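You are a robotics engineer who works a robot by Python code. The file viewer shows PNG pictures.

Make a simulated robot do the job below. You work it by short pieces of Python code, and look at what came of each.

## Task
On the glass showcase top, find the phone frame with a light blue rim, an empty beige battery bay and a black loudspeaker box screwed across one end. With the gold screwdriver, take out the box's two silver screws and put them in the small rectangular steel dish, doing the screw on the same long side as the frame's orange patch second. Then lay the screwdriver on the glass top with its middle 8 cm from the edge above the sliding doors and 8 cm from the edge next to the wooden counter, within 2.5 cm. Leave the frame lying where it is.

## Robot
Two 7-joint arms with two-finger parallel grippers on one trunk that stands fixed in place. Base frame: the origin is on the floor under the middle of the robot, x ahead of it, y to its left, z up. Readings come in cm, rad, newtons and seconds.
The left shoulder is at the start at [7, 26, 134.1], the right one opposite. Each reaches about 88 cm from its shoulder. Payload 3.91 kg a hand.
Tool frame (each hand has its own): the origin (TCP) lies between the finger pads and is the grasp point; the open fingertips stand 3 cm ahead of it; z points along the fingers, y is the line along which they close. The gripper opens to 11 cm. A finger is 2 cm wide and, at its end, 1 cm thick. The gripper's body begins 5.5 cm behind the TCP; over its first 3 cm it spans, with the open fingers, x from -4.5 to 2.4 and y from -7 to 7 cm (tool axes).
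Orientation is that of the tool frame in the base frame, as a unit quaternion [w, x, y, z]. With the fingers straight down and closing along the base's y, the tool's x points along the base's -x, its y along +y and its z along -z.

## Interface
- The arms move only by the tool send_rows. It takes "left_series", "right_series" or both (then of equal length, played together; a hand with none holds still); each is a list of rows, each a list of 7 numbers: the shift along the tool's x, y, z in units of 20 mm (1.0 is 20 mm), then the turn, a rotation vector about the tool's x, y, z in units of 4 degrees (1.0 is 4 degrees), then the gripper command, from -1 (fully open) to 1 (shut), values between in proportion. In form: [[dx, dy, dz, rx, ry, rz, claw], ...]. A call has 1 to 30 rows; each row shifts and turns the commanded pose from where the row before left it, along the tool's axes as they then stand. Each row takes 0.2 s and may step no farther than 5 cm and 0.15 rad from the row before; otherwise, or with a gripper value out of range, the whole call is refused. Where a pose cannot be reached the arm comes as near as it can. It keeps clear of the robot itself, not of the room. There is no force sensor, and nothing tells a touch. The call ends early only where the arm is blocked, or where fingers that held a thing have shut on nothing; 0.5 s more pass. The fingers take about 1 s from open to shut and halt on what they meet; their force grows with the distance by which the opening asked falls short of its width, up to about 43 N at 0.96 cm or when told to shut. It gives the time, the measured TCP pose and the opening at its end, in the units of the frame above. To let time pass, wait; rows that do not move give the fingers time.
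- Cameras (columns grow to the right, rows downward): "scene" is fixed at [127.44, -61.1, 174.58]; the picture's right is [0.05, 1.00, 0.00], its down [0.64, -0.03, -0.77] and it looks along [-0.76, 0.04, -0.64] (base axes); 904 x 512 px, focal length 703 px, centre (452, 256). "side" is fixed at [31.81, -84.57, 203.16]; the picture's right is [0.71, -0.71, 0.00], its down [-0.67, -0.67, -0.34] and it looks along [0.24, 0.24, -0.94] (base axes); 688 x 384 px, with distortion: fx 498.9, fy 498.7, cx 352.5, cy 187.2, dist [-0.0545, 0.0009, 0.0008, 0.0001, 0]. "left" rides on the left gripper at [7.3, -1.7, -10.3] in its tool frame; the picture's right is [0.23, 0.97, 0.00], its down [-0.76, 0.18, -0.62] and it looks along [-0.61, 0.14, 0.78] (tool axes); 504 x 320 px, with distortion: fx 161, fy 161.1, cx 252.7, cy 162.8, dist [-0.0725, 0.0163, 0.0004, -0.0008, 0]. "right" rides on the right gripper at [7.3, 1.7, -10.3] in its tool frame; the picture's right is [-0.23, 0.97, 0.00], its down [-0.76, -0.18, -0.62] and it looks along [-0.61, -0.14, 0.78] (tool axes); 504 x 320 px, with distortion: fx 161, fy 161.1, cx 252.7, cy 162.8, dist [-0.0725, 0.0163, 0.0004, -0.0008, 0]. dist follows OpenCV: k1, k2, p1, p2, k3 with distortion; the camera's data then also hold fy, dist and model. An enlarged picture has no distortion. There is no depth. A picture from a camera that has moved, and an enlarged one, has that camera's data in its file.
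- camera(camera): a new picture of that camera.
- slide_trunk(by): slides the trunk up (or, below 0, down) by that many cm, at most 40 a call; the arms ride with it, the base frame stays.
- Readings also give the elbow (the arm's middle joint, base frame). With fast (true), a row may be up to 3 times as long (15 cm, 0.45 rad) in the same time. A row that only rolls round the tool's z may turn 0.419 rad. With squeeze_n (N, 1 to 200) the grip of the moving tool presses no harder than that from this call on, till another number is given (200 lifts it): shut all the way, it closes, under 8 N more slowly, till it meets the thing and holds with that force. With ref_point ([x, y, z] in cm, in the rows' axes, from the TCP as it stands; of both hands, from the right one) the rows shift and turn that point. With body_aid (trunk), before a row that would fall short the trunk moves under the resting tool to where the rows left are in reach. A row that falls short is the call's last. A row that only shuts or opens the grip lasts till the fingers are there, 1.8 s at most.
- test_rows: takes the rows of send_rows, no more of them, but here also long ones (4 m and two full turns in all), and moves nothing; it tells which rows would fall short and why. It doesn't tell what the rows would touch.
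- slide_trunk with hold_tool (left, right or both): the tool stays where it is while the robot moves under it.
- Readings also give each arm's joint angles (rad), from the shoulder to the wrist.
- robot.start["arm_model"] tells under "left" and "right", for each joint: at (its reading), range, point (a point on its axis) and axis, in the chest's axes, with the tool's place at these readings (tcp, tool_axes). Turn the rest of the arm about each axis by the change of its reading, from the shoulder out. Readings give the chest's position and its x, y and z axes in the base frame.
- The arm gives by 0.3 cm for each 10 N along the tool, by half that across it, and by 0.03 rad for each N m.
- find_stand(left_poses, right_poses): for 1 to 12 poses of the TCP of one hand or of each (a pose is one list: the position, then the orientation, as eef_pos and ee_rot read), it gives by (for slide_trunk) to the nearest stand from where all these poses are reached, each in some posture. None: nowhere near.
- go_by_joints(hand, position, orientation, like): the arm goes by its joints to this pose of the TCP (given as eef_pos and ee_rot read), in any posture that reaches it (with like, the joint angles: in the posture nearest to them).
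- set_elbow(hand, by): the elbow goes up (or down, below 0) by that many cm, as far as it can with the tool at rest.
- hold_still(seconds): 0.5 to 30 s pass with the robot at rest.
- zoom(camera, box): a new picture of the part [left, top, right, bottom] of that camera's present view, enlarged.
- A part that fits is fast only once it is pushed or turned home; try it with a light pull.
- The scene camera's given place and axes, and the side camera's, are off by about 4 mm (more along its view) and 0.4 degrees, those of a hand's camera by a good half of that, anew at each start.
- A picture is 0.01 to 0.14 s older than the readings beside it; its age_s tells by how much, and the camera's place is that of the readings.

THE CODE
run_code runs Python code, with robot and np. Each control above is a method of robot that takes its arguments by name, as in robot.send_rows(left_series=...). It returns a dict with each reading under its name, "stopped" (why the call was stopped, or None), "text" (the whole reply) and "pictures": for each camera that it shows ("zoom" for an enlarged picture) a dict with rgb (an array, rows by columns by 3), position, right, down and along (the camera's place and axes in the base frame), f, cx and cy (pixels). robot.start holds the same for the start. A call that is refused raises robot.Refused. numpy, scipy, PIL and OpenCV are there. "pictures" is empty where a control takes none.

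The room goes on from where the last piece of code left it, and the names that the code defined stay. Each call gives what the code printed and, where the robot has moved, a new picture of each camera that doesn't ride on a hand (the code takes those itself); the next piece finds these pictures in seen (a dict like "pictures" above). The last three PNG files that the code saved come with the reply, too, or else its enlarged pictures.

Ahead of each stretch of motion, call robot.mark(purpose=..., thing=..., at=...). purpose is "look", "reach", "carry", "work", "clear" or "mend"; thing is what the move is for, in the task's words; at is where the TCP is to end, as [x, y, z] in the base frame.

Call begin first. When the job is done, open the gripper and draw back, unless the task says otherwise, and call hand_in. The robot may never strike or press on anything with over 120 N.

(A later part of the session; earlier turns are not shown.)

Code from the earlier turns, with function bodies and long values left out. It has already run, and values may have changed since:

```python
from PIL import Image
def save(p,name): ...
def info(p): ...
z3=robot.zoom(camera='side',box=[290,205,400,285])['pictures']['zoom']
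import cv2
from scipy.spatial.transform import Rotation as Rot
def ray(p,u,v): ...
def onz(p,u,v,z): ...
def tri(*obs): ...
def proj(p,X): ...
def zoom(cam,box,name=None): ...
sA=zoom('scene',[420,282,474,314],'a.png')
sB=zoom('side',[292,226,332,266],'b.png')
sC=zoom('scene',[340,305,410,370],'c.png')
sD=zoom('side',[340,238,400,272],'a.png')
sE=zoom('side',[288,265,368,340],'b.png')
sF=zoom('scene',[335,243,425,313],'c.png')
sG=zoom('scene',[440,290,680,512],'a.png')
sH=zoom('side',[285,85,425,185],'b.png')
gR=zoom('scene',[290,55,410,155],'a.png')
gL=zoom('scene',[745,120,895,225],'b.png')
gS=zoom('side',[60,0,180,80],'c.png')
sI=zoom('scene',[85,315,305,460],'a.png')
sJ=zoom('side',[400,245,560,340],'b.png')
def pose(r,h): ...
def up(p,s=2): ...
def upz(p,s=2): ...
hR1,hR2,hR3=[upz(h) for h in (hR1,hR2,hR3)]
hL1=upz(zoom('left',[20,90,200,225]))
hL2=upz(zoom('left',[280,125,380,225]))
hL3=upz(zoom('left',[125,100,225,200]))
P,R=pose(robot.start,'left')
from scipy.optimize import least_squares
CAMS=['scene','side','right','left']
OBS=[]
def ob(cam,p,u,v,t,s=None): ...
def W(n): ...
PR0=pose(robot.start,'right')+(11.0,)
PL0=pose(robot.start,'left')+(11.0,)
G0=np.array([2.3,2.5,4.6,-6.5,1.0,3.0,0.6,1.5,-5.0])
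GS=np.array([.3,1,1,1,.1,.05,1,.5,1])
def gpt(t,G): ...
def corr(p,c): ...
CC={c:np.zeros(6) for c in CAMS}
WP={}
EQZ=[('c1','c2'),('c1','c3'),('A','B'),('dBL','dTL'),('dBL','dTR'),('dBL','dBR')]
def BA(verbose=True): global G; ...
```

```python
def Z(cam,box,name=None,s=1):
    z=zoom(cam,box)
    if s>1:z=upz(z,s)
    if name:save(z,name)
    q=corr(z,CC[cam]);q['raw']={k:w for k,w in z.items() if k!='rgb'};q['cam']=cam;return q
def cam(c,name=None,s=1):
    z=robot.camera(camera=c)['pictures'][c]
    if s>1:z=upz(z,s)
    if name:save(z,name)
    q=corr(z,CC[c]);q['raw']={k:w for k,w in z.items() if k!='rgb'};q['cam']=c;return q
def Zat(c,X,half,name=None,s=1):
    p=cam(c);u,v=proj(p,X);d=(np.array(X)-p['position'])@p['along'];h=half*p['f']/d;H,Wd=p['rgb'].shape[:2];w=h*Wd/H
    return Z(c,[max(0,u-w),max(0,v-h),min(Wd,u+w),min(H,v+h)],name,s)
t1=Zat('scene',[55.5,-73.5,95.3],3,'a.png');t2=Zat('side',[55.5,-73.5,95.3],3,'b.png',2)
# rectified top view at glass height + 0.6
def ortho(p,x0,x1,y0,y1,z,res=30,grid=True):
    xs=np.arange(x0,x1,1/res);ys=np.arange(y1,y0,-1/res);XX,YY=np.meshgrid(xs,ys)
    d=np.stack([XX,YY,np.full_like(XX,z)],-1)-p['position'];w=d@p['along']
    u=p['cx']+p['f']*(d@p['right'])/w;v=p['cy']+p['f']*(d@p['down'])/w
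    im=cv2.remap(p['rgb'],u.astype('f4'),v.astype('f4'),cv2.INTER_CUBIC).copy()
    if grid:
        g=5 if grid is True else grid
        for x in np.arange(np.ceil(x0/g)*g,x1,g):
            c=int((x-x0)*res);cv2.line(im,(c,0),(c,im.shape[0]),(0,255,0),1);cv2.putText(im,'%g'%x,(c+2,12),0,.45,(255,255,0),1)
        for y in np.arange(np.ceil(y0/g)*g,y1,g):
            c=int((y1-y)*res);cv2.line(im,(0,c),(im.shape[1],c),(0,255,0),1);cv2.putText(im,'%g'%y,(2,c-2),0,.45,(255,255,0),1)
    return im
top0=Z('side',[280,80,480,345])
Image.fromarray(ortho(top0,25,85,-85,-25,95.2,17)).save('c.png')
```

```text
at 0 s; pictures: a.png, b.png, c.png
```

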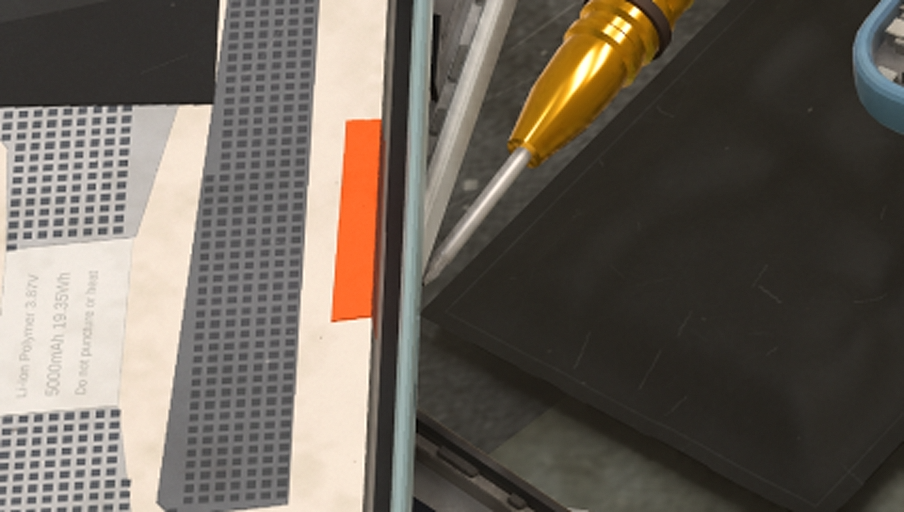

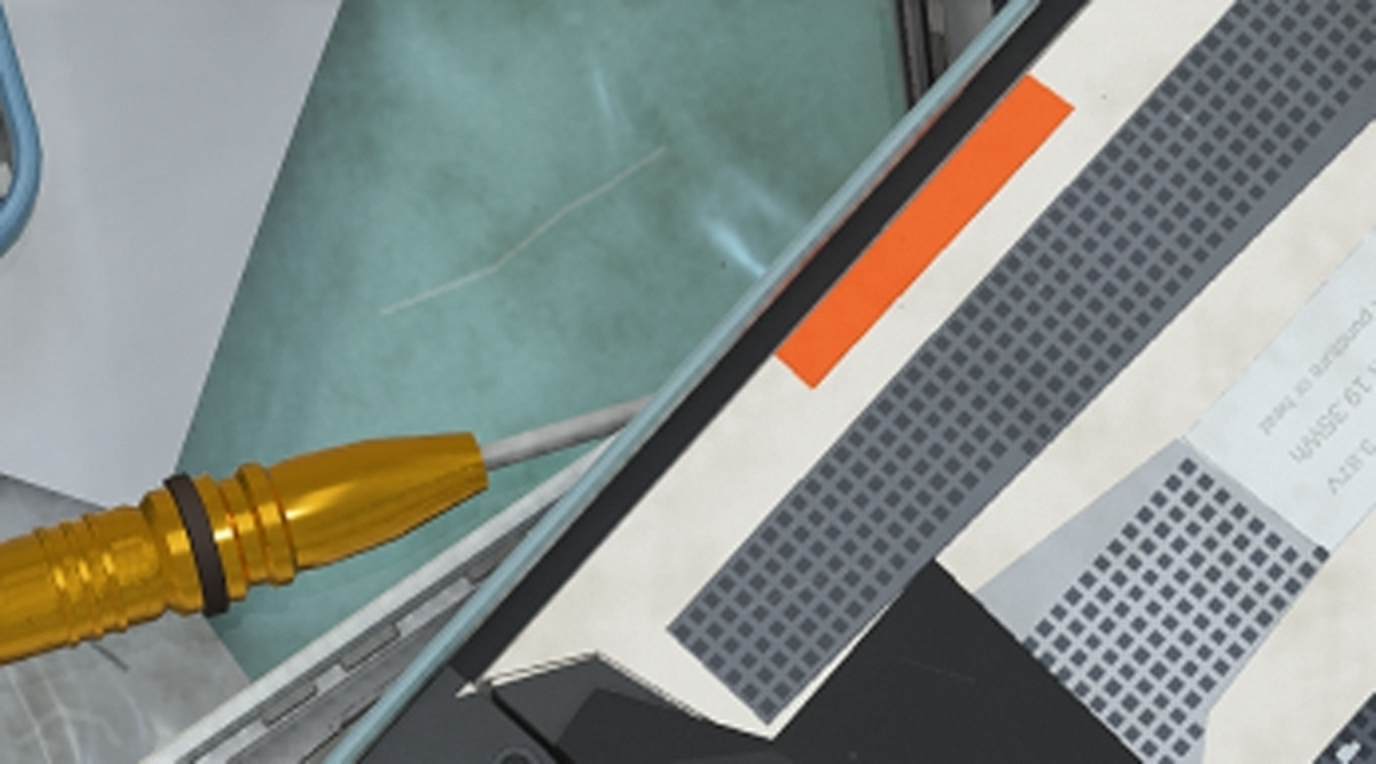

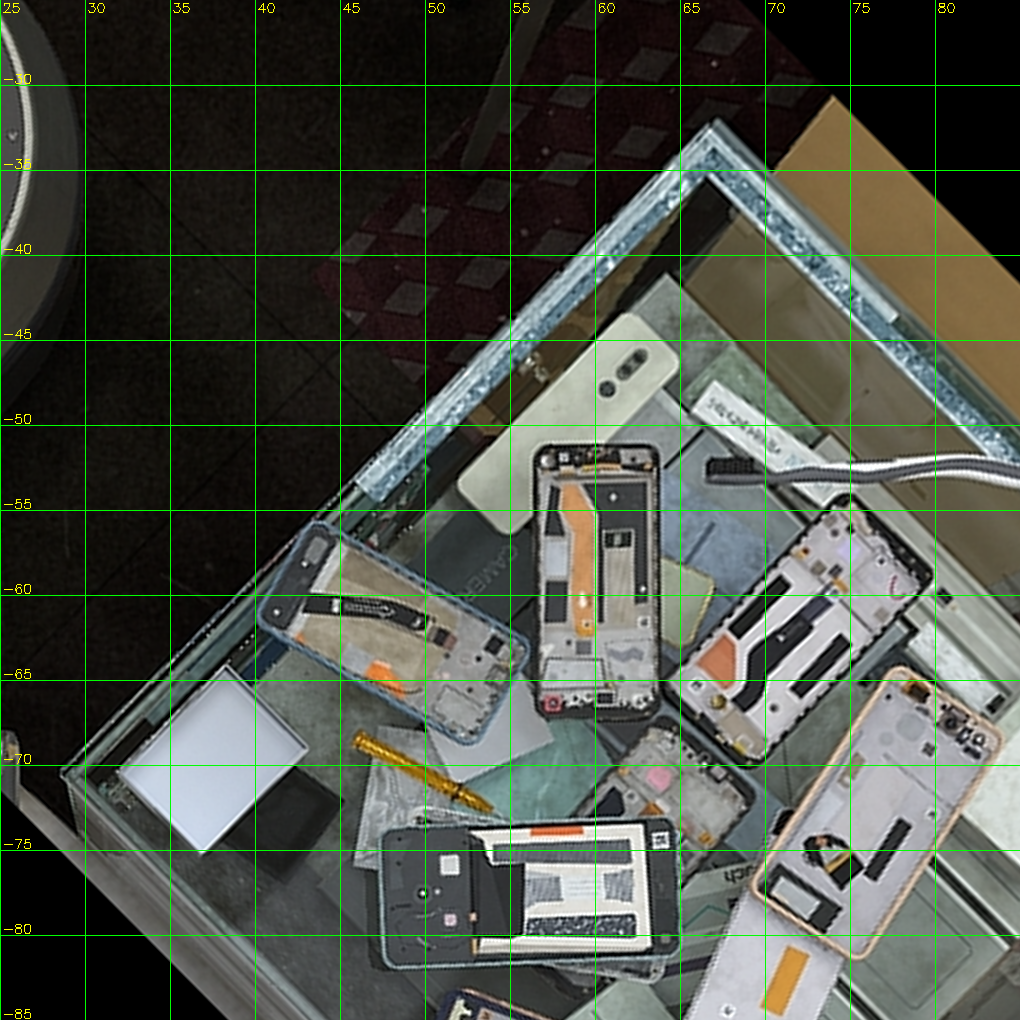

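```python
AM=robot.start['arm_model']
def FK(h,q,chest=np.array([0.11,-0.02,134.01]),full=False):
    m=AM[h];R=np.eye(3);t=np.zeros(3);pts=[]
    for i in range(7):
        a=np.array(m['axis'][i]);a/=np.linalg.norm(a);p=np.array(m['point'][i]);pts.append(chest+R@p+t)
        Ri=Rot.from_rotvec(a*(q[i]-m['at'][i])).as_matrix();t=t+R@(p-Ri@p);R=R@Ri
    P=chest+R@np.array(m['tcp'])+t;RR=R@np.array(m['tool_axes']).T
    return (P,RR,pts) if full else (P,RR)
def quat(R):
    q=Rot.from_matrix(R).as_quat();return [float(q[3]),float(q[0]),float(q[1]),float(q[2])]
def frame(z,x):
    z=np.array(z,float);z/=np.linalg.norm(z);x=np.array(x,float);x=x-z*(x@z);x/=np.linalg.norm(x);return np.column_stack([x,np.cross(z,x),z])
def Rdown(a): return frame([0,0,-1],[np.cos(np.radians(a)),np.sin(np.radians(a)),0])
def claw(w): return float(np.clip(1-2*w/11,-1,1))
def rows_from(P0,R0,seq):
    rows=[];P,R=P0,R0
    for P1,R1,w in seq:
        d=R.T@(np.array(P1)-P)/2;r=Rot.from_matrix(R.T@R1).as_rotvec()/np.radians(4)
        rows.append([float(round(v,6)) for v in (*d,*r)]+[claw(w)]);P,R=np.array(P1,float),R1
    return rows
def ease(n):
    t=np.arange(1,n+1)/n;return .5*t+.5*(3*t*t-2*t**3) if n<4 else .15*t+.85*(3*t*t-2*t**3)
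def path(P0,R0,w0,P1,R1,w1,n,ctrl=()):
    from math import comb
    pts=[np.array(P0,float)]+[np.array(c,float) for c in ctrl]+[np.array(P1,float)];k=len(pts)-1
    rv=Rot.from_matrix(R0.T@R1).as_rotvec()
    return [(sum(comb(k,i)*s**i*(1-s)**(k-i)*p for i,p in enumerate(pts)),R0@Rot.from_rotvec(rv*s).as_matrix(),w0+(w1-w0)*min(1,s*1.3)) for s in ease(n)]
ST=robot.start
CMD={h:list(pose(ST,h))+[11.0] for h in('left','right')}
CMD['left'][0]=np.array([45.27,-6.59,116.73]);CMD['right'][0]=np.array([23.1,-74.42,116.95])
def test(**seqs):
    return robot.test_rows(**{h+'_series':rows_from(CMD[h][0],CMD[h][1],s) for h,s in seqs.items()})['text']
def report(r,hands):
    for h in hands:
        P,R=pose(r,h);print(h,'P',P,'err',P-CMD[h][0],'rot err',Rot.from_matrix(R@CMD[h][1].T).as_rotvec(),'w',r[h+'_grip_width'],'q',r[h+'_joint angles'])
    print('t',r['time'],'stopped',r['stopped'],'chest',r['chest position'])
def send(kw=None,**seqs):
    global ST
    r=robot.send_rows(**{h+'_series':rows_from(CMD[h][0],CMD[h][1],s) for h,s in seqs.items()},**(kw or {}))
    for h,s in seqs.items():CMD[h]=[np.array(s[-1][0],float),s[-1][1],s[-1][2]]
    ST=r;report(r,seqs);return r
ZG=94.65
s_dir=WP['nose']-WP['butt'];s_dir[2]=0;s_dir/=np.linalg.norm(s_dir);print(s_dir,np.degrees(np.arctan2(s_dir[1],s_dir[0])))
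print('tip seen to',onz(t1,424,283,95.28),'orange',tri((t1,346,121),(t2,812,388)),tri((t1,331,322),(t2,1074,108)))
print('top phone edge',onz(t2,650,395,97.0),onz(t2,1020,0,97.0))
sDc=corr(sD,CC['side']);sCc=corr(sC,CC['scene'])
print('white corner',tri((sDc,374,335),(sCc,310,183)))
n_dir=np.array([-s_dir[1],s_dir[0],0])
for nm,u,v,z in [('white',350,315,96.1),('white',362,295,96.1),('white',400,268,96.1),('white',450,235,96.1),('blue',100,143,95.3),('blue',300,92,95.3)]:
    X=onz(sDc,u,v,z)-WP['butt'];print(nm,X@s_dir,X@n_dir)
Gp=WP['butt']+s_dir*2.2;Gp[2]=ZG+3.15;Rg=frame([0,0,-1],-s_dir)
print(Gp,test(right=path(*CMD['right'],Gp+[0,0,4],Rg,2.6,12,ctrl=[Gp+[-3,0,14]])+[(Gp,Rg,2.6)]))
for zl in ([0,-1,0],[.35,-.94,0],[.53,-.85,0]):
    zl=np.array(zl);sd=np.array([-zl[1],zl[0],0])
    for sg in (1,-1):
        R1=frame(zl,-sd*sg);R2=frame(zl,[0,0,sg])
        print(zl,sg,test(left=[([46,-34,108],R1,3),([46,-34,108],R2,3)]))
```

```text
[ 0.884 -0.468  0.   ] -27.89255976624691
tip seen to [ 55.89  -73.806  95.28 ] orange (array([ 55.594, -74.482,  97.764]), [0.013928246255305792, 0.013928246255287711]) (array([ 58.644, -74.411,  97.758]), [0.009609071784020446, 0.00960907178402147])
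top phone edge [ 54.836 -73.54   97.   ] [ 59.174 -73.439  97.   ]
white corner (array([ 49.313, -73.296,  96.182]), [0.001583297773107273, 0.00158329777310416])
white 4.949951283675768 -2.1221893607188393
white 5.290770755243814 -1.8222664281048906
white 6.154034117549882 -1.5416121112216048
white 7.278670633638909 -1.2178278535997171
blue 1.3927928519640338 2.7028433353822776
blue 5.448525980276757 2.5051372188932546
[ 47.841 -69.53   97.8  ] right hand would fall short: row 13 (row 13: joint 1 at its end (1 is at the shoulder); short by 3.1 cm and 0.0 rad; another posture of the arm reaches the last pose; with body_aid the robot looks for a place from which the rows are in reach)
[ 0 -1  0] 1 every row is in reach
[ 0 -1  0] -1 left hand would fall short: row 1 (row 1: the arm would meet the robot's body; short by 0.9 cm and 0.105 rad; another posture of the arm reaches the last pose; with body_aid the robot looks for a place from which the rows are in reach)
[ 0.35 -0.94  0.  ] 1 left hand would fall short: row 1 (row 1: joint 2, 7 at its end (1 is at the shoulder); short by 1.2 cm and 0.07 rad; another posture of the arm reaches the last pose; with body_aid the robot looks for a place from which the rows are in reach)
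[ 0.35 -0.94  0.  ] -1 left hand would fall short: row 1, 2 (row 1: the arm would meet the robot's body; short by 24.4 cm and 2.443 rad; another posture of the arm reaches the last pose; with body_aid the robot looks for a place from which the rows are in reach)
[ 0.53 -0.85  0.  ] 1 left hand would fall short: row 1, 2 (row 1: joint 2, 7 at its end (1 is at the shoulder); short by 2.3 cm and 0.14 rad; another posture of the arm reaches the last pose; with body_aid the robot looks for a place from which the rows are in reach)
[ 0.53 -0.85  0.  ] -1 left hand would fall short: row 1, 2 (row 1: the arm would meet the robot's body; short by 24.7 cm and 2.356 rad; the last pose is in reach with the trunk moved by -5.0 cm; with body_aid the robot looks for a place from which the rows are in reach)
at 0 s; pictures: scene, side
```

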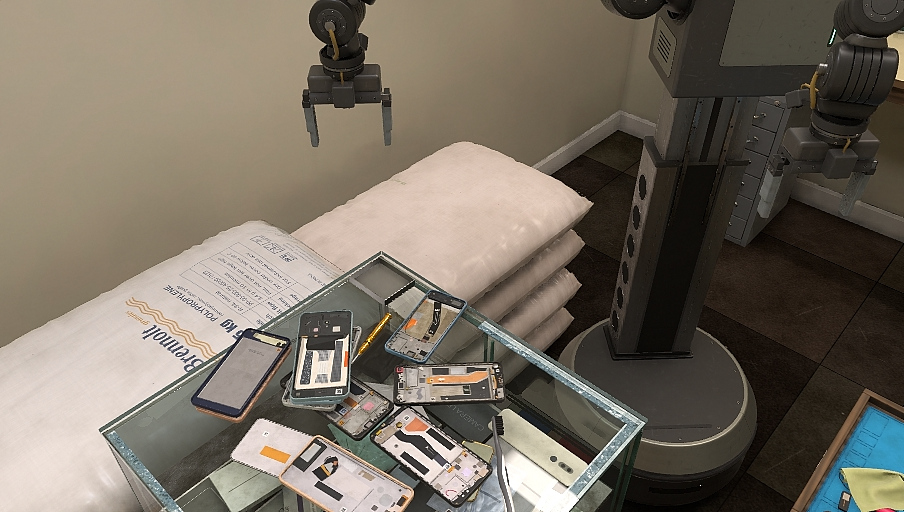

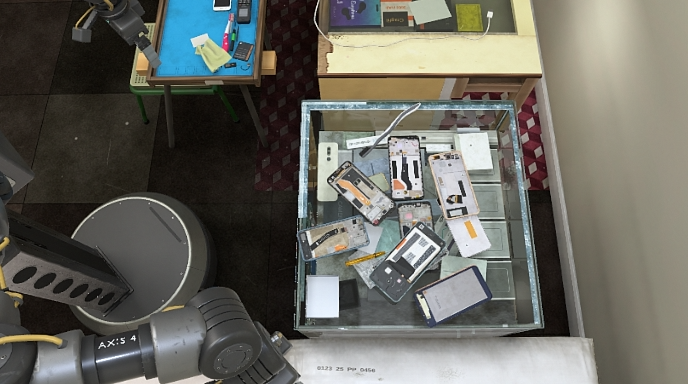

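```python
def IK(h,P,R,q0,cz=134.01,w=0.05):
    lo,hi=np.array(AM[h]['range']).T;ch=np.array([0.11,-0.02,cz]);q0=np.clip(q0,lo+1e-3,hi-1e-3)
    def f(q):
        p,r=FK(h,q,ch);return np.concatenate([p-P,30*Rot.from_matrix(r@R.T).as_rotvec(),w*(q-q0)])
    s=least_squares(f,q0,bounds=(lo,hi),max_nfev=60);return s.x,np.linalg.norm(s.fun[:6])
def sols(h,P,R,cz=134.01,n=14):
    rng=np.random.default_rng(0);lo,hi=np.array(AM[h]['range']).T;out=[]
    for i in range(n):
        q,e=IK(h,np.array(P,float),R,rng.uniform(lo,hi),cz)
        if e<.05:out.append((FK(h,q,np.array([.11,-.02,cz]),True)[2][3],q))
    for el,q in sorted(out,key=lambda a:a[0][2]):print('   elbow',el.round(0),'q',q.round(2))
q=np.array(ST['right_joint angles'])
for P,R,w in path(*CMD['right'],Gp,Rg,2.6,10,ctrl=[Gp+[0,0,16]]):
    q,e=IK('right',P,R,q);print(P,q.round(2),round(e,3),FK('right',q,full=True)[2][3].round(0))
print('pick');sols('right',Gp,Rg)
print('screw');sols('right',WP['A']+[0,0,10],Rg)
print('handover');sols('right',[44,-34,108],Rdown(180))
for sg in(1,-1):
    print('lay',sg);sols('right',[64.4,-40.2,96],frame([.7,-.7,-.14],[0,0,sg]))
for sg in(1,-1):
    print('left',sg);sols('left',[46,-34,108],frame([.2,-1,0],[0,0,sg]))
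```

```text
[ 24.983 -74.048 116.686] [ 0.24  2.05 -0.71  1.56 -1.13  0.48  1.45] 0.0 [  6. -60. 150.]
[ 28.612 -73.331 116.024] [ 0.08  2.02 -0.54  1.51 -1.15  0.47  1.53] 0.0 [  9. -61. 149.]
[ 33.119 -72.44  114.838] [-0.18  2.01 -0.31  1.46 -1.11  0.48  1.65] 0.0 [ 13. -61. 148.]
[ 37.682 -71.538 113.029] [-0.46  2.04 -0.12  1.38 -1.02  0.52  1.79] 0.0 [ 17. -60. 148.]
[ 41.656 -70.752 110.588] [-0.7   2.08  0.03  1.3  -0.93  0.56  1.93] 0.0 [ 22. -59. 146.]
[ 44.649 -70.161 107.636] [-0.9   2.12  0.14  1.21 -0.85  0.58  2.05] 0.0 [ 25. -58. 144.]
[ 46.548 -69.785 104.444] [-1.07  2.15  0.22  1.13 -0.79  0.6   2.15] 0.0 [ 27. -57. 142.]
[ 47.494 -69.598 101.409] [-1.15  2.22  0.08  1.12 -0.52  0.65  2.38] 0.001 [ 30. -56. 141.]
[ 47.804 -69.537  99.022] [-1.15  2.28 -0.1   1.19 -0.27  0.62  2.6 ] 1.27 [ 31. -55. 141.]
[ 47.841 -69.53   97.8  ] [-1.15  2.26 -0.08  1.21 -0.27  0.58  2.61] 2.059 [ 30. -55. 141.]
pick
   elbow [ 32. -49. 117.] q [ 0.88  0.63  0.19  0.59  1.4  -1.8  -1.52]
   elbow [ 34. -48. 119.] q [ 0.97  0.61  0.3   0.49  1.47 -1.64 -1.65]
   elbow [ 29. -56. 127.] q [ 1.22  1.   -1.14  0.49 -1.47 -0.2   1.49]
   elbow [ 36. -50. 136.] q [ 1.7   0.63  2.42  0.97  0.79  0.56 -2.88]
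screw
   elbow [ 22. -60. 143.] q [-0.85  2.    0.38  1.68 -1.03  0.22  2.49]
   elbow [ 42. -37. 144.] q [ 1.88  0.23  2.06  1.69  0.98  0.24 -3.  ]
   elbow [ 24. -57. 148.] q [-0.76  2.17  0.04  1.72 -0.72  0.32  2.61]
   elbow [ 25. -56. 149.] q [-0.76  2.24 -0.05  1.73 -0.6   0.34  2.65]
   elbow [ 35. -45. 151.] q [2.2  0.48 2.52 1.75 0.27 0.38 3.  ]
   elbow [ 34. -46. 152.] q [2.23 0.51 2.57 1.75 0.2  0.39 2.97]
handover
   elbow [ 33. -51. 147.] q [ 2.11  0.77 -2.41  2.14 -1.01  0.1   2.81]
   elbow [ 33. -50. 148.] q [-1.    2.39  0.68  2.14 -0.96  0.1   2.81]
   elbow [ 33. -48. 150.] q [-0.93  2.47  0.52  2.15 -0.81  0.12  2.83]
   elbow [ 34. -46. 153.] q [-0.87  2.57  0.37  2.15 -0.65  0.13  2.85]
   elbow [ 39. -20. 153.] q [ 2.18 -0.2   2.55  2.15  0.59  0.13  3.  ]
   elbow [ 39. -21. 154.] q [ 2.19 -0.18  2.57  2.15  0.57  0.13  3.  ]
lay 1
   elbow [ 24. -30. 100.] q [ 0.38  0.14 -0.47  1.26  1.14 -0.4  -3.  ]
   elbow [ 24. -30. 100.] q [ 0.38  0.14 -0.47  1.26  1.14 -0.4  -3.  ]
   elbow [ 24. -30. 100.] q [ 0.38  0.14 -0.47  1.26  1.14 -0.4  -3.  ]
   elbow [ 24. -30. 100.] q [ 0.38  0.14 -0.47  1.26  1.14 -0.4  -3.  ]
   elbow [ 24. -14. 102.] q [ 0.4  -0.37  0.51  1.4   0.42  0.03  2.67]
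   elbow [ 38. -43. 120.] q [ 1.17  0.54 -1.91  1.35 -0.73 -1.66 -0.22]
   elbow [ 38. -44. 120.] q [ 1.19  0.54 -2.26  1.37  0.6  -1.66 -1.24]
   elbow [ 38. -44. 120.] q [ 1.2   0.56 -2.23  1.39  0.46 -1.66 -1.13]
   elbow [ 37. -44. 120.] q [ 1.19  0.57 -2.04  1.41 -0.24 -1.66 -0.6 ]
lay -1
   elbow [ 24. -13. 103.] q [ 0.42 -0.4   0.6   1.4   0.35  0.05 -0.52]
   elbow [ 24. -13. 103.] q [ 0.42 -0.4   0.6   1.4   0.35  0.05 -0.52]
   elbow [ 24. -13. 103.] q [ 0.42 -0.4   0.6   1.4   0.35  0.05 -0.52]
   elbow [ 40. -38. 119.] q [ 1.17  0.41 -1.9   1.17 -1.39 -1.59 -2.73]
   elbow [ 39. -41. 119.] q [ 1.15  0.47 -1.86  1.25 -1.16 -1.64 -2.99]
   elbow [ 39. -41. 119.] q [ 1.15  0.48 -1.86  1.26 -1.14 -1.64 -3.  ]
   elbow [ 38. -43. 120.] q [ 1.16  0.53 -1.89  1.34 -0.83 -1.65  3.  ]
   elbow [ 38. -44. 120.] q [ 1.2   0.56 -2.21  1.4   0.38 -1.66  2.07]
   elbow [ 40. -13. 121.] q [ 1.26 -0.39  2.57  1.3  -1.   -0.26 -1.57]
left 1
   elbow [ 25.   9. 105.] q [ 0.49 -0.4  -0.74  1.16 -0.56 -0.15 -2.98]
   elbow [ 30.  13. 106.] q [ 0.64 -0.29 -1.07  1.2  -0.3  -0.05 -2.68]
   elbow [ 33.  14. 109.] q [ 0.78 -0.24 -1.33  1.21 -0.09 -0.01 -2.44]
   elbow [ 34.  15. 110.] q [ 0.83 -0.22 -1.43  1.21 -0.   -0.01 -2.35]
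   elbow [ 38.  14. 116.] q [ 1.07 -0.24 -1.86  1.19  0.35 -0.06 -1.96]
   elbow [ 40.   9. 124.] q [ 1.34 -0.4  -2.41  1.12  0.74 -0.28 -1.47]
left -1
   elbow [ 25.   9. 105.] q [ 0.49 -0.4  -0.74  1.16 -0.56 -0.15  0.16]
   elbow [ 32.  14. 108.] q [ 0.75 -0.24 -1.28  1.21 -0.13 -0.01  0.65]
   elbow [ 37.  15. 113.] q [ 0.95 -0.22 -1.65  1.2   0.18 -0.02  0.99]
   elbow [ 39.  14. 117.] q [ 1.1  -0.25 -1.92  1.18  0.4  -0.08  1.23]
at 0 s; pictures: none, as the robot has not moved
```

```python
def follow(h,q,seq,cz):
    worst=0
    for P,R,w in seq:
        q,e=IK(h,P,R,q,cz);worst=max(worst,e)
    print('   ',h,P.round(1),'q',q.round(2),'worst',round(worst,3),'elbow',FK(h,q,np.array([.11,-.02,cz]),True)[2][3].round(0));return q
zl=np.array([np.sin(np.radians(25)),-np.cos(np.radians(25)),0]);sd=np.array([-zl[1],zl[0],0])
Hp=np.array([44,-42,108.]);Rh=frame([0,0,-1],-sd)
for cz in (126,122,118):
    print(cz);dz=np.array([0,0,cz-134.01])
    q=np.array(ST['right_joint angles'])
    q=follow('right',q,path(CMD['right'][0]+dz,CMD['right'][1],11,Gp,Rg,2.6,8),cz)
    q=follow('right',q,path(Gp,Rg,0,Hp,Rh,0,8),cz)
    q=follow('right',q,path(Hp,Rh,0,Hp+[0,0,8],Rh,0,3),cz)
    q=follow('right',q,path(Hp+[0,0,8],Rh,0,WP['A']+[0,0,10],Rg,0,8),cz)
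    q=follow('right',q,path(WP['A']+[0,0,10],Rg,0,[37.5,-70,105],Rg,0,5),cz)
    q=np.array(ST['left_joint angles'])
    Rm=frame([0,0,-1]+zl,-zl+[0,0,-1]) 
    for Rm in (frame([0,0,-1]+zl,-zl+[0,0,-1]),frame([0,0,-1]+zl,zl+[0,0,1])):
        Pm=(CMD['left'][0]+dz+Hp-8*zl)/2
        q1=follow('left',q,path(CMD['left'][0]+dz,CMD['left'][1],11,Pm,Rm,3,6),cz)
        q1=follow('left',q1,path(Pm,Rm,3,Hp,frame(zl,sd),3,6),cz)
        q1=follow('left',q1,path(Hp,frame(zl,sd),3,Hp,frame(zl,[0,0,-1]),3,4),cz)
```

```text
126
    right [ 47.8 -69.5  97.8] q [-1.07  2.18  0.24  1.09 -0.82  0.63  2.25] worst 0.0 elbow [ 28. -57. 134.]
    right [ 44. -42. 108.] q [-0.62  2.35  0.36  2.07 -0.91  0.34  2.14] worst 0.0 elbow [ 25. -52. 147.]
    right [ 44. -42. 116.] q [-0.45  2.4   0.37  2.03 -1.01  0.54  2.1 ] worst 0.0 elbow [ 22. -51. 151.]
    right [ 42.8 -58.3 105.5] q [-0.56  2.12  0.17  1.72 -1.05  0.38  2.51] worst 0.0 elbow [ 20. -58. 141.]
    right [ 37.5 -70.  105. ] q [-0.41  2.01 -0.09  1.45 -1.08  0.46  2.13] worst 0.0 elbow [ 16. -60. 139.]
    left [ 42.9 -20.7 108.4] q [ 2.2  -0.4  -1.91  2.16 -0.91 -0.69 -3.  ] worst 11.653 elbow [ 35.   9. 145.]
    left [ 44. -42. 108.] q [ 2.03 -0.4  -2.41  2.05 -1.47 -2.01 -3.  ] worst 38.586 elbow [ 39.   9. 139.]
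    left [ 44. -42. 108.] q [ 1.58 -0.4  -1.74  2.02 -1.47 -1.58 -3.  ] worst 34.611 elbow [ 41.   8. 126.]
    left [ 42.9 -20.7 108.4] q [ 1.76 -0.14 -1.71  1.84 -0.82 -0.44 -0.81] worst 0.0 elbow [ 44.  18. 133.]
    left [ 44. -42. 108.] q [ 0.99 -0.4  -1.6   1.25  0.26 -0.43 -0.63] worst 2.228 elbow [ 35.   8. 108.]
    left [ 44. -42. 108.] q [ 0.99 -0.4  -1.6   1.25  0.26 -0.43  0.94] worst 2.229 elbow [ 35.   8. 108.]
122
    right [ 47.8 -69.5  97.8] q [-0.97  2.2   0.2   1.11 -0.89  0.67  2.21] worst 0.0 elbow [ 27. -56. 132.]
    right [ 44. -42. 108.] q [-0.53  2.37  0.36  2.06 -0.96  0.44  2.13] worst 0.0 elbow [ 24. -51. 145.]
    right [ 44. -42. 116.] q [-0.37  2.44  0.37  1.98 -1.05  0.65  2.06] worst 0.0 elbow [ 21. -50. 149.]
    right [ 42.8 -58.3 105.5] q [-0.47  2.15  0.15  1.71 -1.11  0.45  2.49] worst 0.0 elbow [ 19. -57. 140.]
    right [ 37.5 -70.  105. ] q [-0.35  2.07 -0.11  1.44 -1.13  0.53  2.1 ] worst 0.0 elbow [ 16. -59. 138.]
    left [ 42.9 -20.7 106.4] q [ 2.34 -0.4  -1.94  2.14 -0.74 -0.6  -3.  ] worst 11.421 elbow [ 32.   9. 145.]
    left [ 44. -42. 108.] q [ 2.13 -0.4  -2.38  2.09 -1.47 -2.01 -3.  ] worst 37.481 elbow [ 37.   9. 138.]
    left [ 44. -42. 108.] q [ 1.93 -0.4  -1.76  2.02 -1.11 -1.32 -3.  ] worst 33.686 elbow [ 39.   8. 133.]
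    left [ 42.9 -20.7 106.4] q [ 1.81 -0.13 -1.68  1.85 -0.84 -0.4  -0.78] worst 0.0 elbow [ 43.  18. 130.]
    left [ 44. -42. 108.] q [ 1.1  -0.4  -1.6   1.31  0.23 -0.51 -0.52] worst 2.187 elbow [ 37.   8. 107.]
    left [ 44. -42. 108.] q [ 1.1  -0.4  -1.6   1.31  0.23 -0.51  1.05] worst 2.188 elbow [ 37.   8. 107.]
118
    right [ 47.8 -69.5  97.8] q [-0.88  2.23  0.15  1.1  -0.96  0.72  2.18] worst 0.0 elbow [ 27. -56. 131.]
    right [ 44. -42. 108.] q [-0.44  2.41  0.36  2.03 -1.    0.54  2.1 ] worst 0.0 elbow [ 22. -51. 143.]
    right [ 44. -42. 116.] q [-0.31  2.49  0.36  1.92 -1.09  0.75  2.  ] worst 0.0 elbow [ 19. -48. 146.]
    right [ 42.8 -58.3 105.5] q [-0.4   2.2   0.14  1.69 -1.16  0.53  2.46] worst 0.0 elbow [ 19. -56. 138.]
    right [ 37.5 -70.  105. ] q [-0.3   2.13 -0.13  1.41 -1.18  0.6   2.07] worst 0.0 elbow [ 16. -58. 136.]
    left [ 42.9 -20.7 104.4] q [ 2.48 -0.4  -1.99  2.12 -0.58 -0.5  -3.  ] worst 11.161 elbow [ 29.   9. 144.]
    left [ 44. -42. 108.] q [ 2.22 -0.4  -2.35  2.12 -1.47 -2.01 -3.  ] worst 36.406 elbow [ 36.   9. 137.]
    left [ 44. -42. 108.] q [ 2.25 -0.4  -1.82  1.95 -0.74 -1.06 -3.  ] worst 32.804 elbow [ 34.   8. 138.]
    left [ 42.9 -20.7 104.4] q [ 1.85 -0.13 -1.66  1.85 -0.85 -0.36 -0.75] worst 0.0 elbow [ 43.  18. 128.]
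    left [ 44. -42. 108.] q [ 1.23 -0.4  -1.6   1.35  0.18 -0.57 -0.39] worst 2.21 elbow [ 39.   8. 107.]
    left [ 44. -42. 108.] q [ 1.23 -0.4  -1.6   1.35  0.18 -0.57  1.18] worst 2.211 elbow [ 39.   8. 107.]
at 0 s; pictures: none, as the robot has not moved
```

```python
Gp=WP['butt']+s_dir*2.5;Gp[2]=ZG+3.15
robot.mark(purpose='reach',thing='gold screwdriver',at=Gp.tolist())
r=robot.slide_trunk(by=-10);print(r['text']);ST=r
for h in CMD:CMD[h][0]=CMD[h][0]+[0,0,-10]
report(r,CMD)
seq=path(*CMD['right'],Gp+[0,0,3.5],Rg,2.4,10,ctrl=[Gp+[-2,0,9]])
t=test(right=seq+[(Gp,Rg,2.4)]);print(t)
if 'every row' in t:
    send(right=seq)
    a1=Zat('scene',Gp+[0,0,5],9,'a.png');a2=Z('right',[205,105,305,185],'b.png',2);a3=Zat('side',Gp+[0,0,3],9,'c.png',2)
```

```text
time: 1.8
left_eef_pos: [45.22, -6.64, 106.66]
left_ee_rot: [0.0, -0.001, 1.0, 0.0]
left_grip_width: 11.0
left_joint angles: [2.196, -0.234, -2.103, 1.649, -0.836, 0.553, -2.786]
left_elbow: [37.1, 14.7, 143.92]
right_eef_pos: [23.19, -74.44, 106.95]
right_ee_rot: [0.0, 0.0, 1.0, 0.0]
right_grip_width: 11.0
right_joint angles: [0.297, 2.079, -0.791, 1.573, -1.115, 0.483, 1.41]
right_elbow: [4.4, -60.22, 140.57]
trunk travel left (down, up): [-75.1, 18.9]
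chest position: [-0.02, -0.04, 124.17]
chest axes: [[1.0, 0.0, 0.0003], [0.0, 1.0, -0.0001], [-0.0003, 0.0001, 1.0]]
left P [ 45.22  -6.64 106.66] err [-0.05 -0.05 -0.07] rot err [-0.002 -0.     0.002] w 11.0 q [2.196, -0.234, -2.103, 1.649, -0.836, 0.553, -2.786]
right P [ 23.19 -74.44 106.95] err [ 0.09 -0.02  0.  ] rot err [0. 0. 0.] w 11.0 q [0.297, 2.079, -0.791, 1.573, -1.115, 0.483, 1.41]
t 1.8 stopped None chest [-0.02, -0.04, 124.17]
every row is in reach
right P [ 48.1  -69.68 101.32] err [-0.006 -0.01   0.02 ] rot err [-0.001 -0.004  0.   ] w 2.41 q [-0.963, 2.192, 0.262, 1.066, -0.99, 0.661, 2.149]
t 4.2 stopped None chest [0.09, -0.08, 124.02]
at 4 s; pictures: scene, side, a.png, b.png, c.png
```

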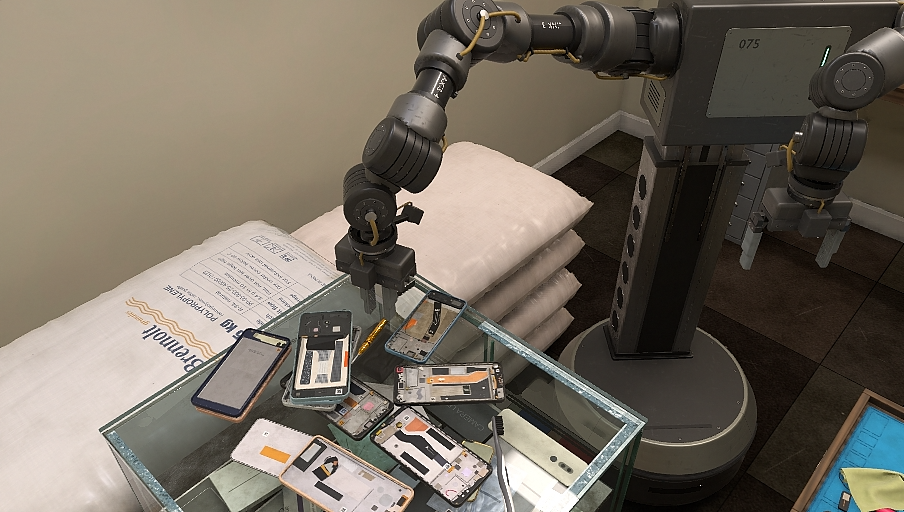

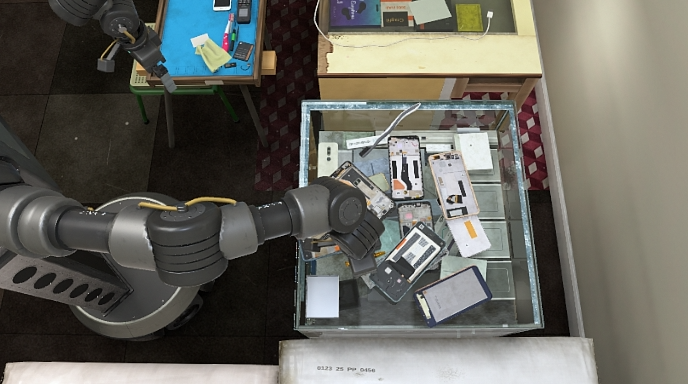

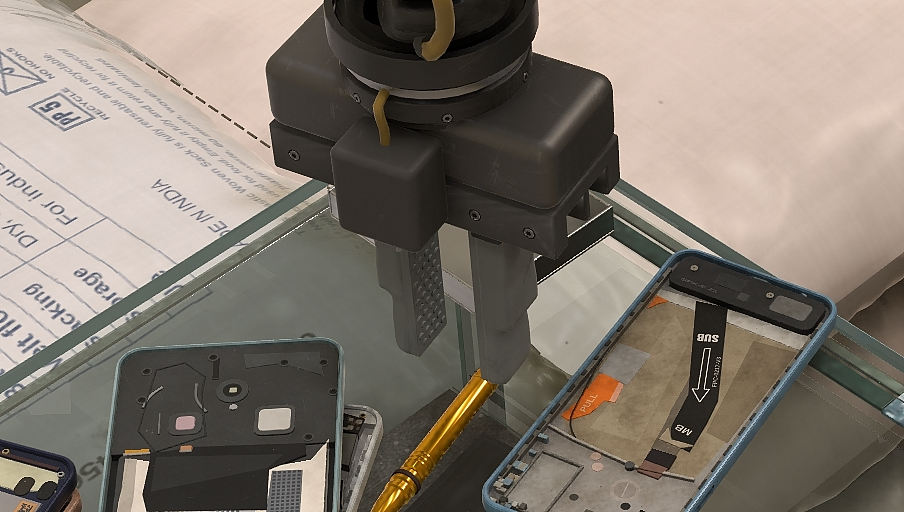

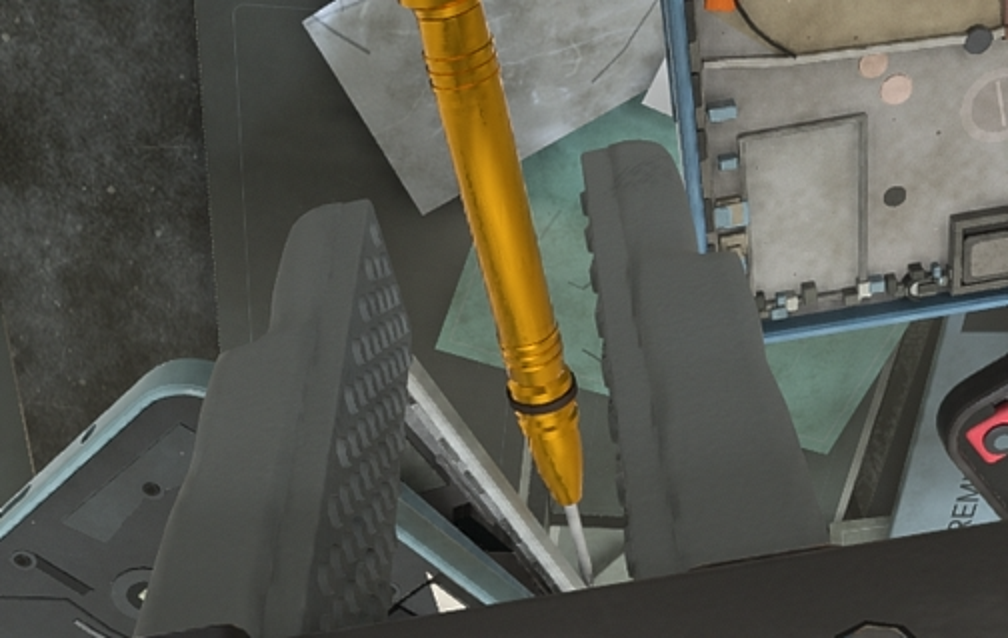

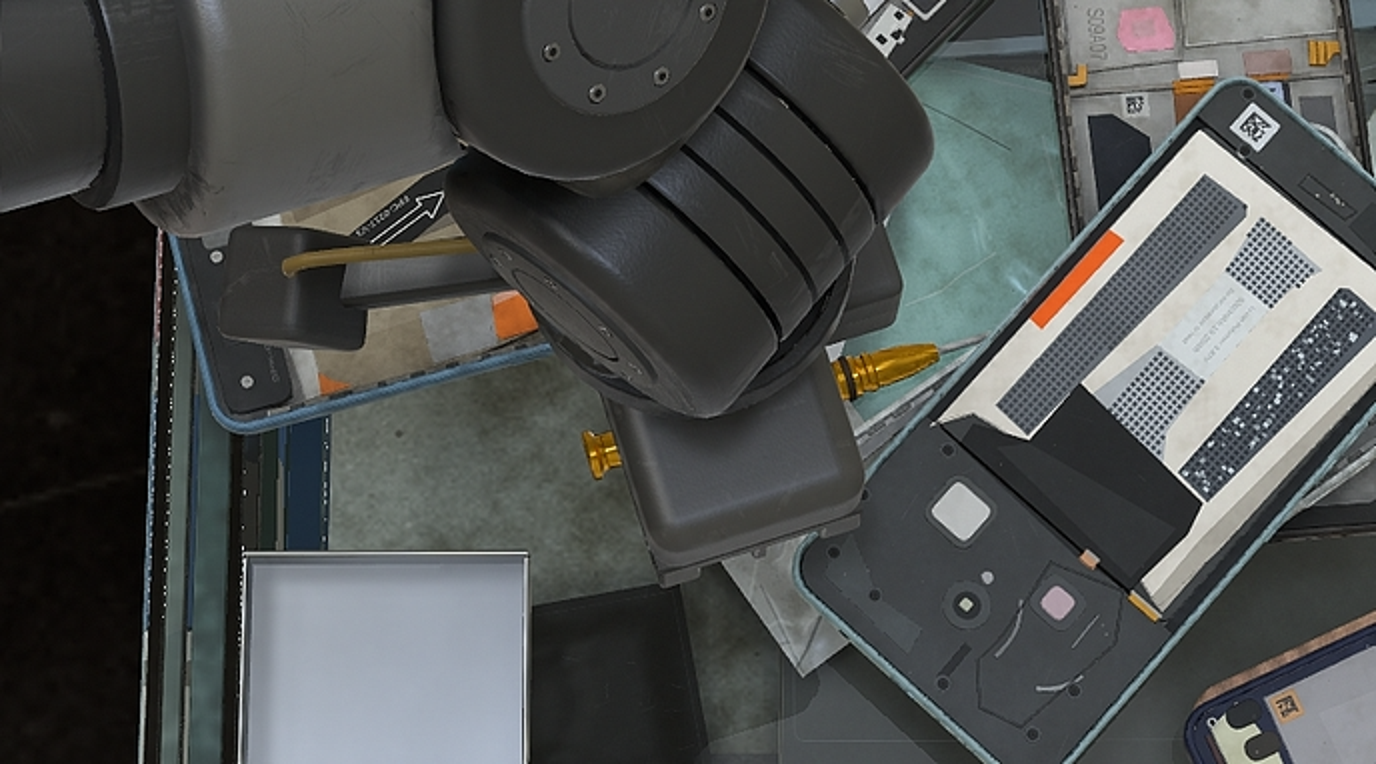

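```python
PR1=pose(ST,'right')+(2.41,)
new=[('scene',a1,294,155,('bolt',PR1,-1,-2),None),('scene',a1,475,215,('bolt',PR1,-1,1),None),('scene',a1,529,233,('bolt',PR1,-1,2),None),('scene',a1,419,356,('tip',PR1,-1,-1),8e-4),('scene',a1,447,322,('tip',PR1,1,-1),8e-4),
('right',a2,370,199,('tip',PR1,1,-1),4e-3),('right',a2,581,153,('tip',PR1,1,1),4e-3),('right',a2,570,500,W('nose'),6e-3)]
for c,p,u,v,t,s in new:
    print(c,t[0],proj(p,WP[t[1]] if t[0]=='w' else gpt(t,G))-[u,v]);ob(c,p['raw'],u,v,t,s)
for n,(u,v),(u2,v2),(u3,v3) in [('dot',(895,196),(695,332),(411,143)),('pink',(896,89),(738,276),(372.5,148))]:
    ob('right',a2['raw'],u,v,W(n),3e-3);ob('scene',sC,u2,v2,W(n));ob('side',z3,u3,v3,W(n))
BA()
print('tip',onz(a2,590,583,95.28),(onz(a2,590,583,95.28)-WP['butt'])@s_dir)
P,R=pose(ST,'right')
for u,v in [(452,30),(543,395),(570,500)]:print(R.T@(onz(a2,u,v,95.28)-P))
```

```text
scene bolt [-1.232 -1.87 ]
scene bolt [-1.707 -1.747]
scene bolt [-1.407 -1.662]
scene tip [-1.374 -1.408]
scene tip [-2.033 -0.759]
right tip [-2.328  5.232]
right tip [-12.154   7.994]
right w [ 2.31  -3.567]
scene [-0.39  -0.755  0.068] [ 0.243 -0.339 -0.272]
side [ 0.096 -0.1    0.049] [ 0.277 -0.002  0.192]
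right [-0.07   0.15  -0.322] [ 0.047  0.09  -0.112]
left [-0.101  0.301 -0.013] [-0.038  0.094 -0.058]
G [ 2.247  2.521  4.594 -6.248  0.976  3.024  0.547  1.724 -4.765]
A [ 42.83  -58.325  95.558] [0.054 0.027 0.08 ]
B [ 41.189 -61.182  95.559] [0.054 0.028 0.079]
butt [ 45.884 -68.534  95.361] [0.076 0.054 0.123]
c1 [ 28.499 -70.466  94.672] [0.075 0.044 0.091]
c2 [ 67.224 -31.744  94.673] [0.088 0.081 0.099]
c3 [  65.871 -107.927   94.673] [0.085 0.089 0.097]
dBL [ 31.944 -70.586  96.193] [0.063 0.04  0.079]
dBR [ 36.805 -75.48   96.219] [0.064 0.041 0.083]
dTL [ 38.205 -64.327  96.183] [0.063 0.036 0.083]
dTR [ 43.061 -69.251  96.192] [0.063 0.036 0.082]
dot [ 52.608 -65.754  95.161] [0.046 0.033 0.078]
lens [ 64.297 -43.4    81.671] [0.092 0.078 0.152]
nose [ 53.905 -72.793  95.345] [0.066 0.051 0.107]
p1 [ 50.508 -90.699  96.2  ] [0.091 0.068 0.131]
p2 [ 53.322 -84.895  96.145] [0.088 0.063 0.13 ]
p3 [ 49.219 -89.565  96.2  ] [0.091 0.067 0.131]
pink [ 51.183 -64.901  95.208] [0.045 0.03  0.078]
tb [ 86.877 -53.354  95.377] [0.17  0.122 0.232]
rms 0.47457627951362236 [('right', 'tip', (1, 1), array([-2.2,  1.3]))]
tip [ 55.753 -73.795  95.28 ] 11.183497147863736
[ 1.709 -0.055  6.033]
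[-4.354 -0.062  6.057]
[-6.635 -0.051  6.066]
at 4 s; pictures: none, as the robot has not moved
```

```python
ZG=94.67
Gp2=Gp+Rg[:,1]*(-0.05);Gp2[2]=97.82
robot.mark(purpose='reach',thing='gold screwdriver',at=Gp2.tolist())
r=send(right=path(*CMD['right'],Gp2,Rg,2.4,5)+[(Gp2,Rg,2.4),(Gp2,Rg,0)])
a1=Zat('scene',Gp+[2,-1,0],6,'a.png');a2=Z('right',[205,95,305,185],'b.png',2)
```

```text
right P [ 48.05 -69.52  97.99] err [-0.033  0.194  0.17 ] rot err [-0.    -0.002  0.002] w 0.79 q [-1.047, 2.173, 0.297, 1.065, -0.927, 0.63, 2.178]
t 6.2 stopped None chest [-0.07, 0.03, 124.13]
at 6 s; pictures: scene, side, a.png, b.png
```

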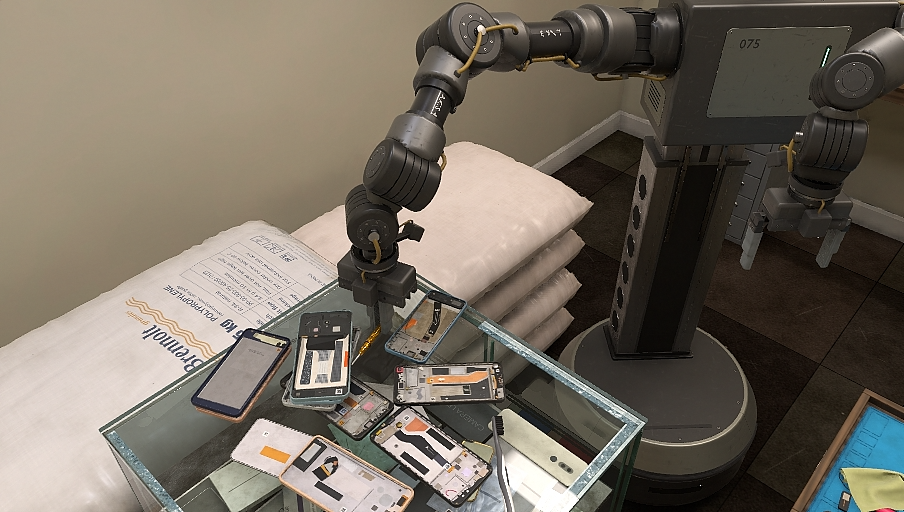

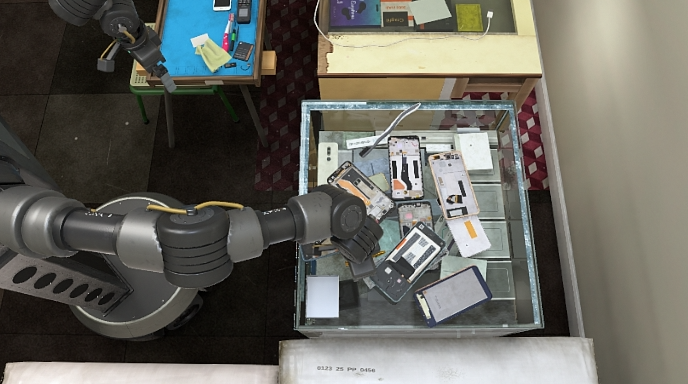

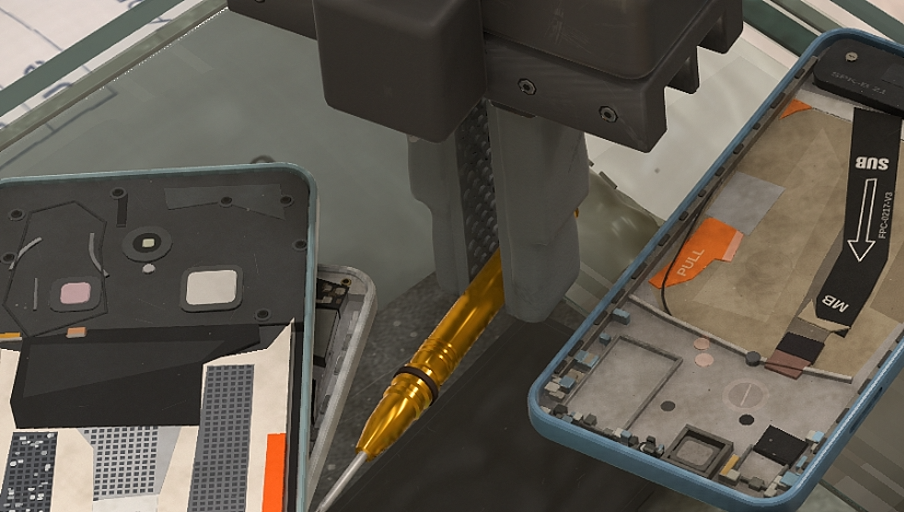

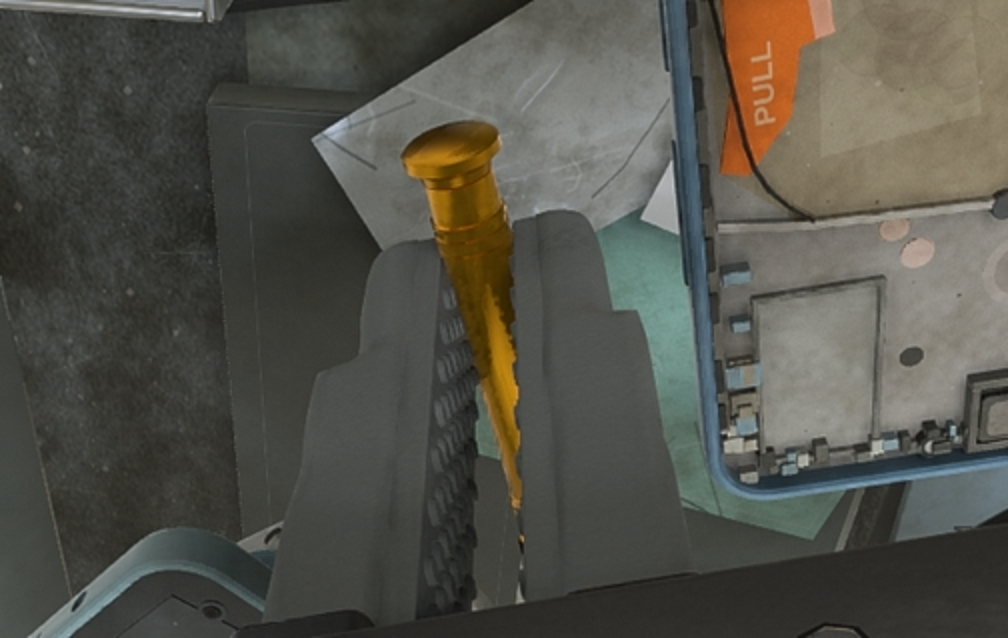

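```python
def trap(n,k):
    v=np.minimum(1,np.minimum(np.arange(1,n+1),np.arange(n,0,-1))/(k+1));return np.cumsum(v)/v.sum()
def Rz(a):return Rot.from_rotvec([0,0,a]).as_matrix()
def bez(pts,s):
    from math import comb
    k=len(pts)-1;return sum(comb(k,i)*s**i*(1-s)**(k-i)*np.array(p,float) for i,p in enumerate(pts))
def maxstep(h,seq):
    r=np.array(rows_from(CMD[h][0],CMD[h][1],seq));return np.linalg.norm(r[:,:3],axis=1).max()*2,np.radians(np.linalg.norm(r[:,3:6],axis=1).max()*4)
Hp=np.array([48,-38,110.]);Rh=frame([0,0,-1],-sd)
P0=CMD['right'][0]
ex=[(P0-s_dir*a+[0,0,b],Rg,0) for a,b in [(0.1,.1),(.4,.25),(.9,.4),(1.5,.6),(2.0,1.1),(2.3,2.0)]]
E=ex[-1][0]
ss=np.cumsum(np.interp(np.arange(20),[0,6,13,19],[.7,1.3,1.3,.25]));ss/=ss[-1]
rseq=ex+[(bez([E,E+[0,0,12],Hp+[0,-12,0],Hp],s),Rz(np.radians(52.9)*(3*s*s-2*s**3))@Rg,0) for s in ss]
rseq[-1]=(Hp,Rh,0);rseq+=[rseq[-1]]*(30-len(rseq))
RL1=frame(zl,sd);Lg=Hp+sd*3+[0,0,-2.6]-2*zl;Lpre=Lg-4*zl
L0,RL0,_=CMD['left'];ax=np.cross([0,0,-1],zl)
lseq=[(bez([L0,Lpre-8*zl+[0,0,1],Lpre],s),Rot.from_rotvec(ax*np.pi/2*s).as_matrix()@Rz(np.radians(205)*s)@RL0,11-8.4*min(1,1.3*s)) for s in trap(30,2)]
print(Rot.from_matrix(lseq[-1][1]@RL1.T).as_rotvec());lseq[-1]=(Lpre,RL1,2.6)
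print(maxstep('right',rseq),maxstep('left',lseq))
t=test(right=rseq,left=lseq);print(t)
print(test(right=rseq[1::2]+[rseq[-1],(Hp+[0,0,9],Rh,2.6),(Hp+[0,0,9],Rh,2.6),(Hp+sd*3+[0,0,1.7],Rh,2.6)],left=lseq[1::2]+[(Lg,RL1,2.6),(Lg,RL1,1),(Lg,frame(zl,[0,0,-1]),1),(Lg,frame(zl,[0,0,-1]),1)]))
```

```text
[-0.002 -0.001  0.   ]
(np.float64(2.648502770433892), np.float64(0.08887921664172932)) (np.float64(1.2127184108538964), np.float64(0.1395400507081028))
every row is in reach
every row is in reach
at 6 s; pictures: scene, side
```

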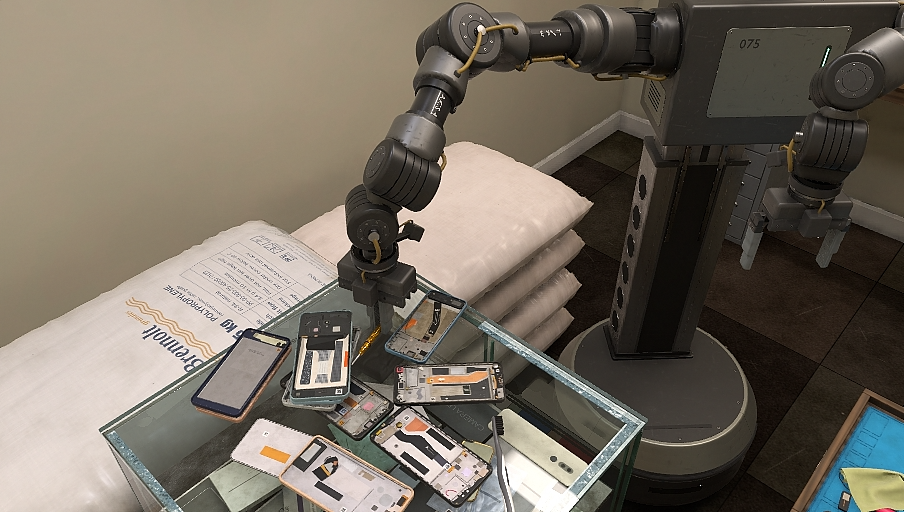

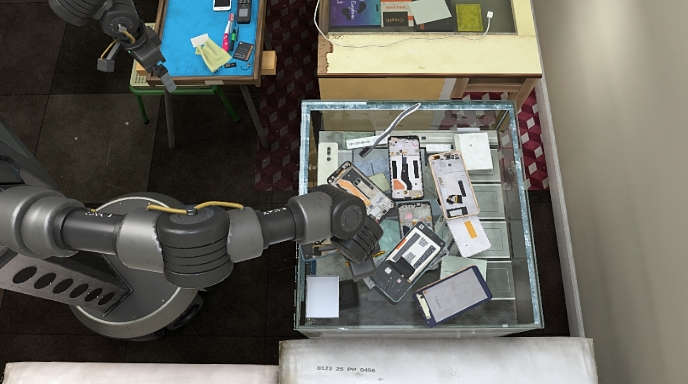

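```python
robot.mark(purpose='carry',thing='gold screwdriver',at=Hp.tolist())
r=send(right=rseq,left=lseq)
C=Hp+sd*3+[0,0,-2.6]
a1=Zat('scene',C,7,'a.png');a2=Z('left',[180,80,330,190],'b.png',2);a3=Zat('side',C,7,'c.png',2)
```

```text
right P [ 47.97 -37.95 109.94] err [-0.03  0.05 -0.06] rot err [0.002 0.    0.001] w 0.79 q [-0.696, 2.426, 0.583, 1.957, -1.035, 0.454, 2.178]
left P [ 48.12 -31.38 107.28] err [-0.063 -0.086 -0.12 ] rot err [-0.001 -0.002 -0.002] w 2.5 q [1.014, -0.166, -1.52, 1.501, 0.202, -0.456, -0.632]
t 12.7 stopped None chest [-0.04, -0.02, 124.16]
at 13 s; pictures: scene, side, a.png, b.png, c.png
```

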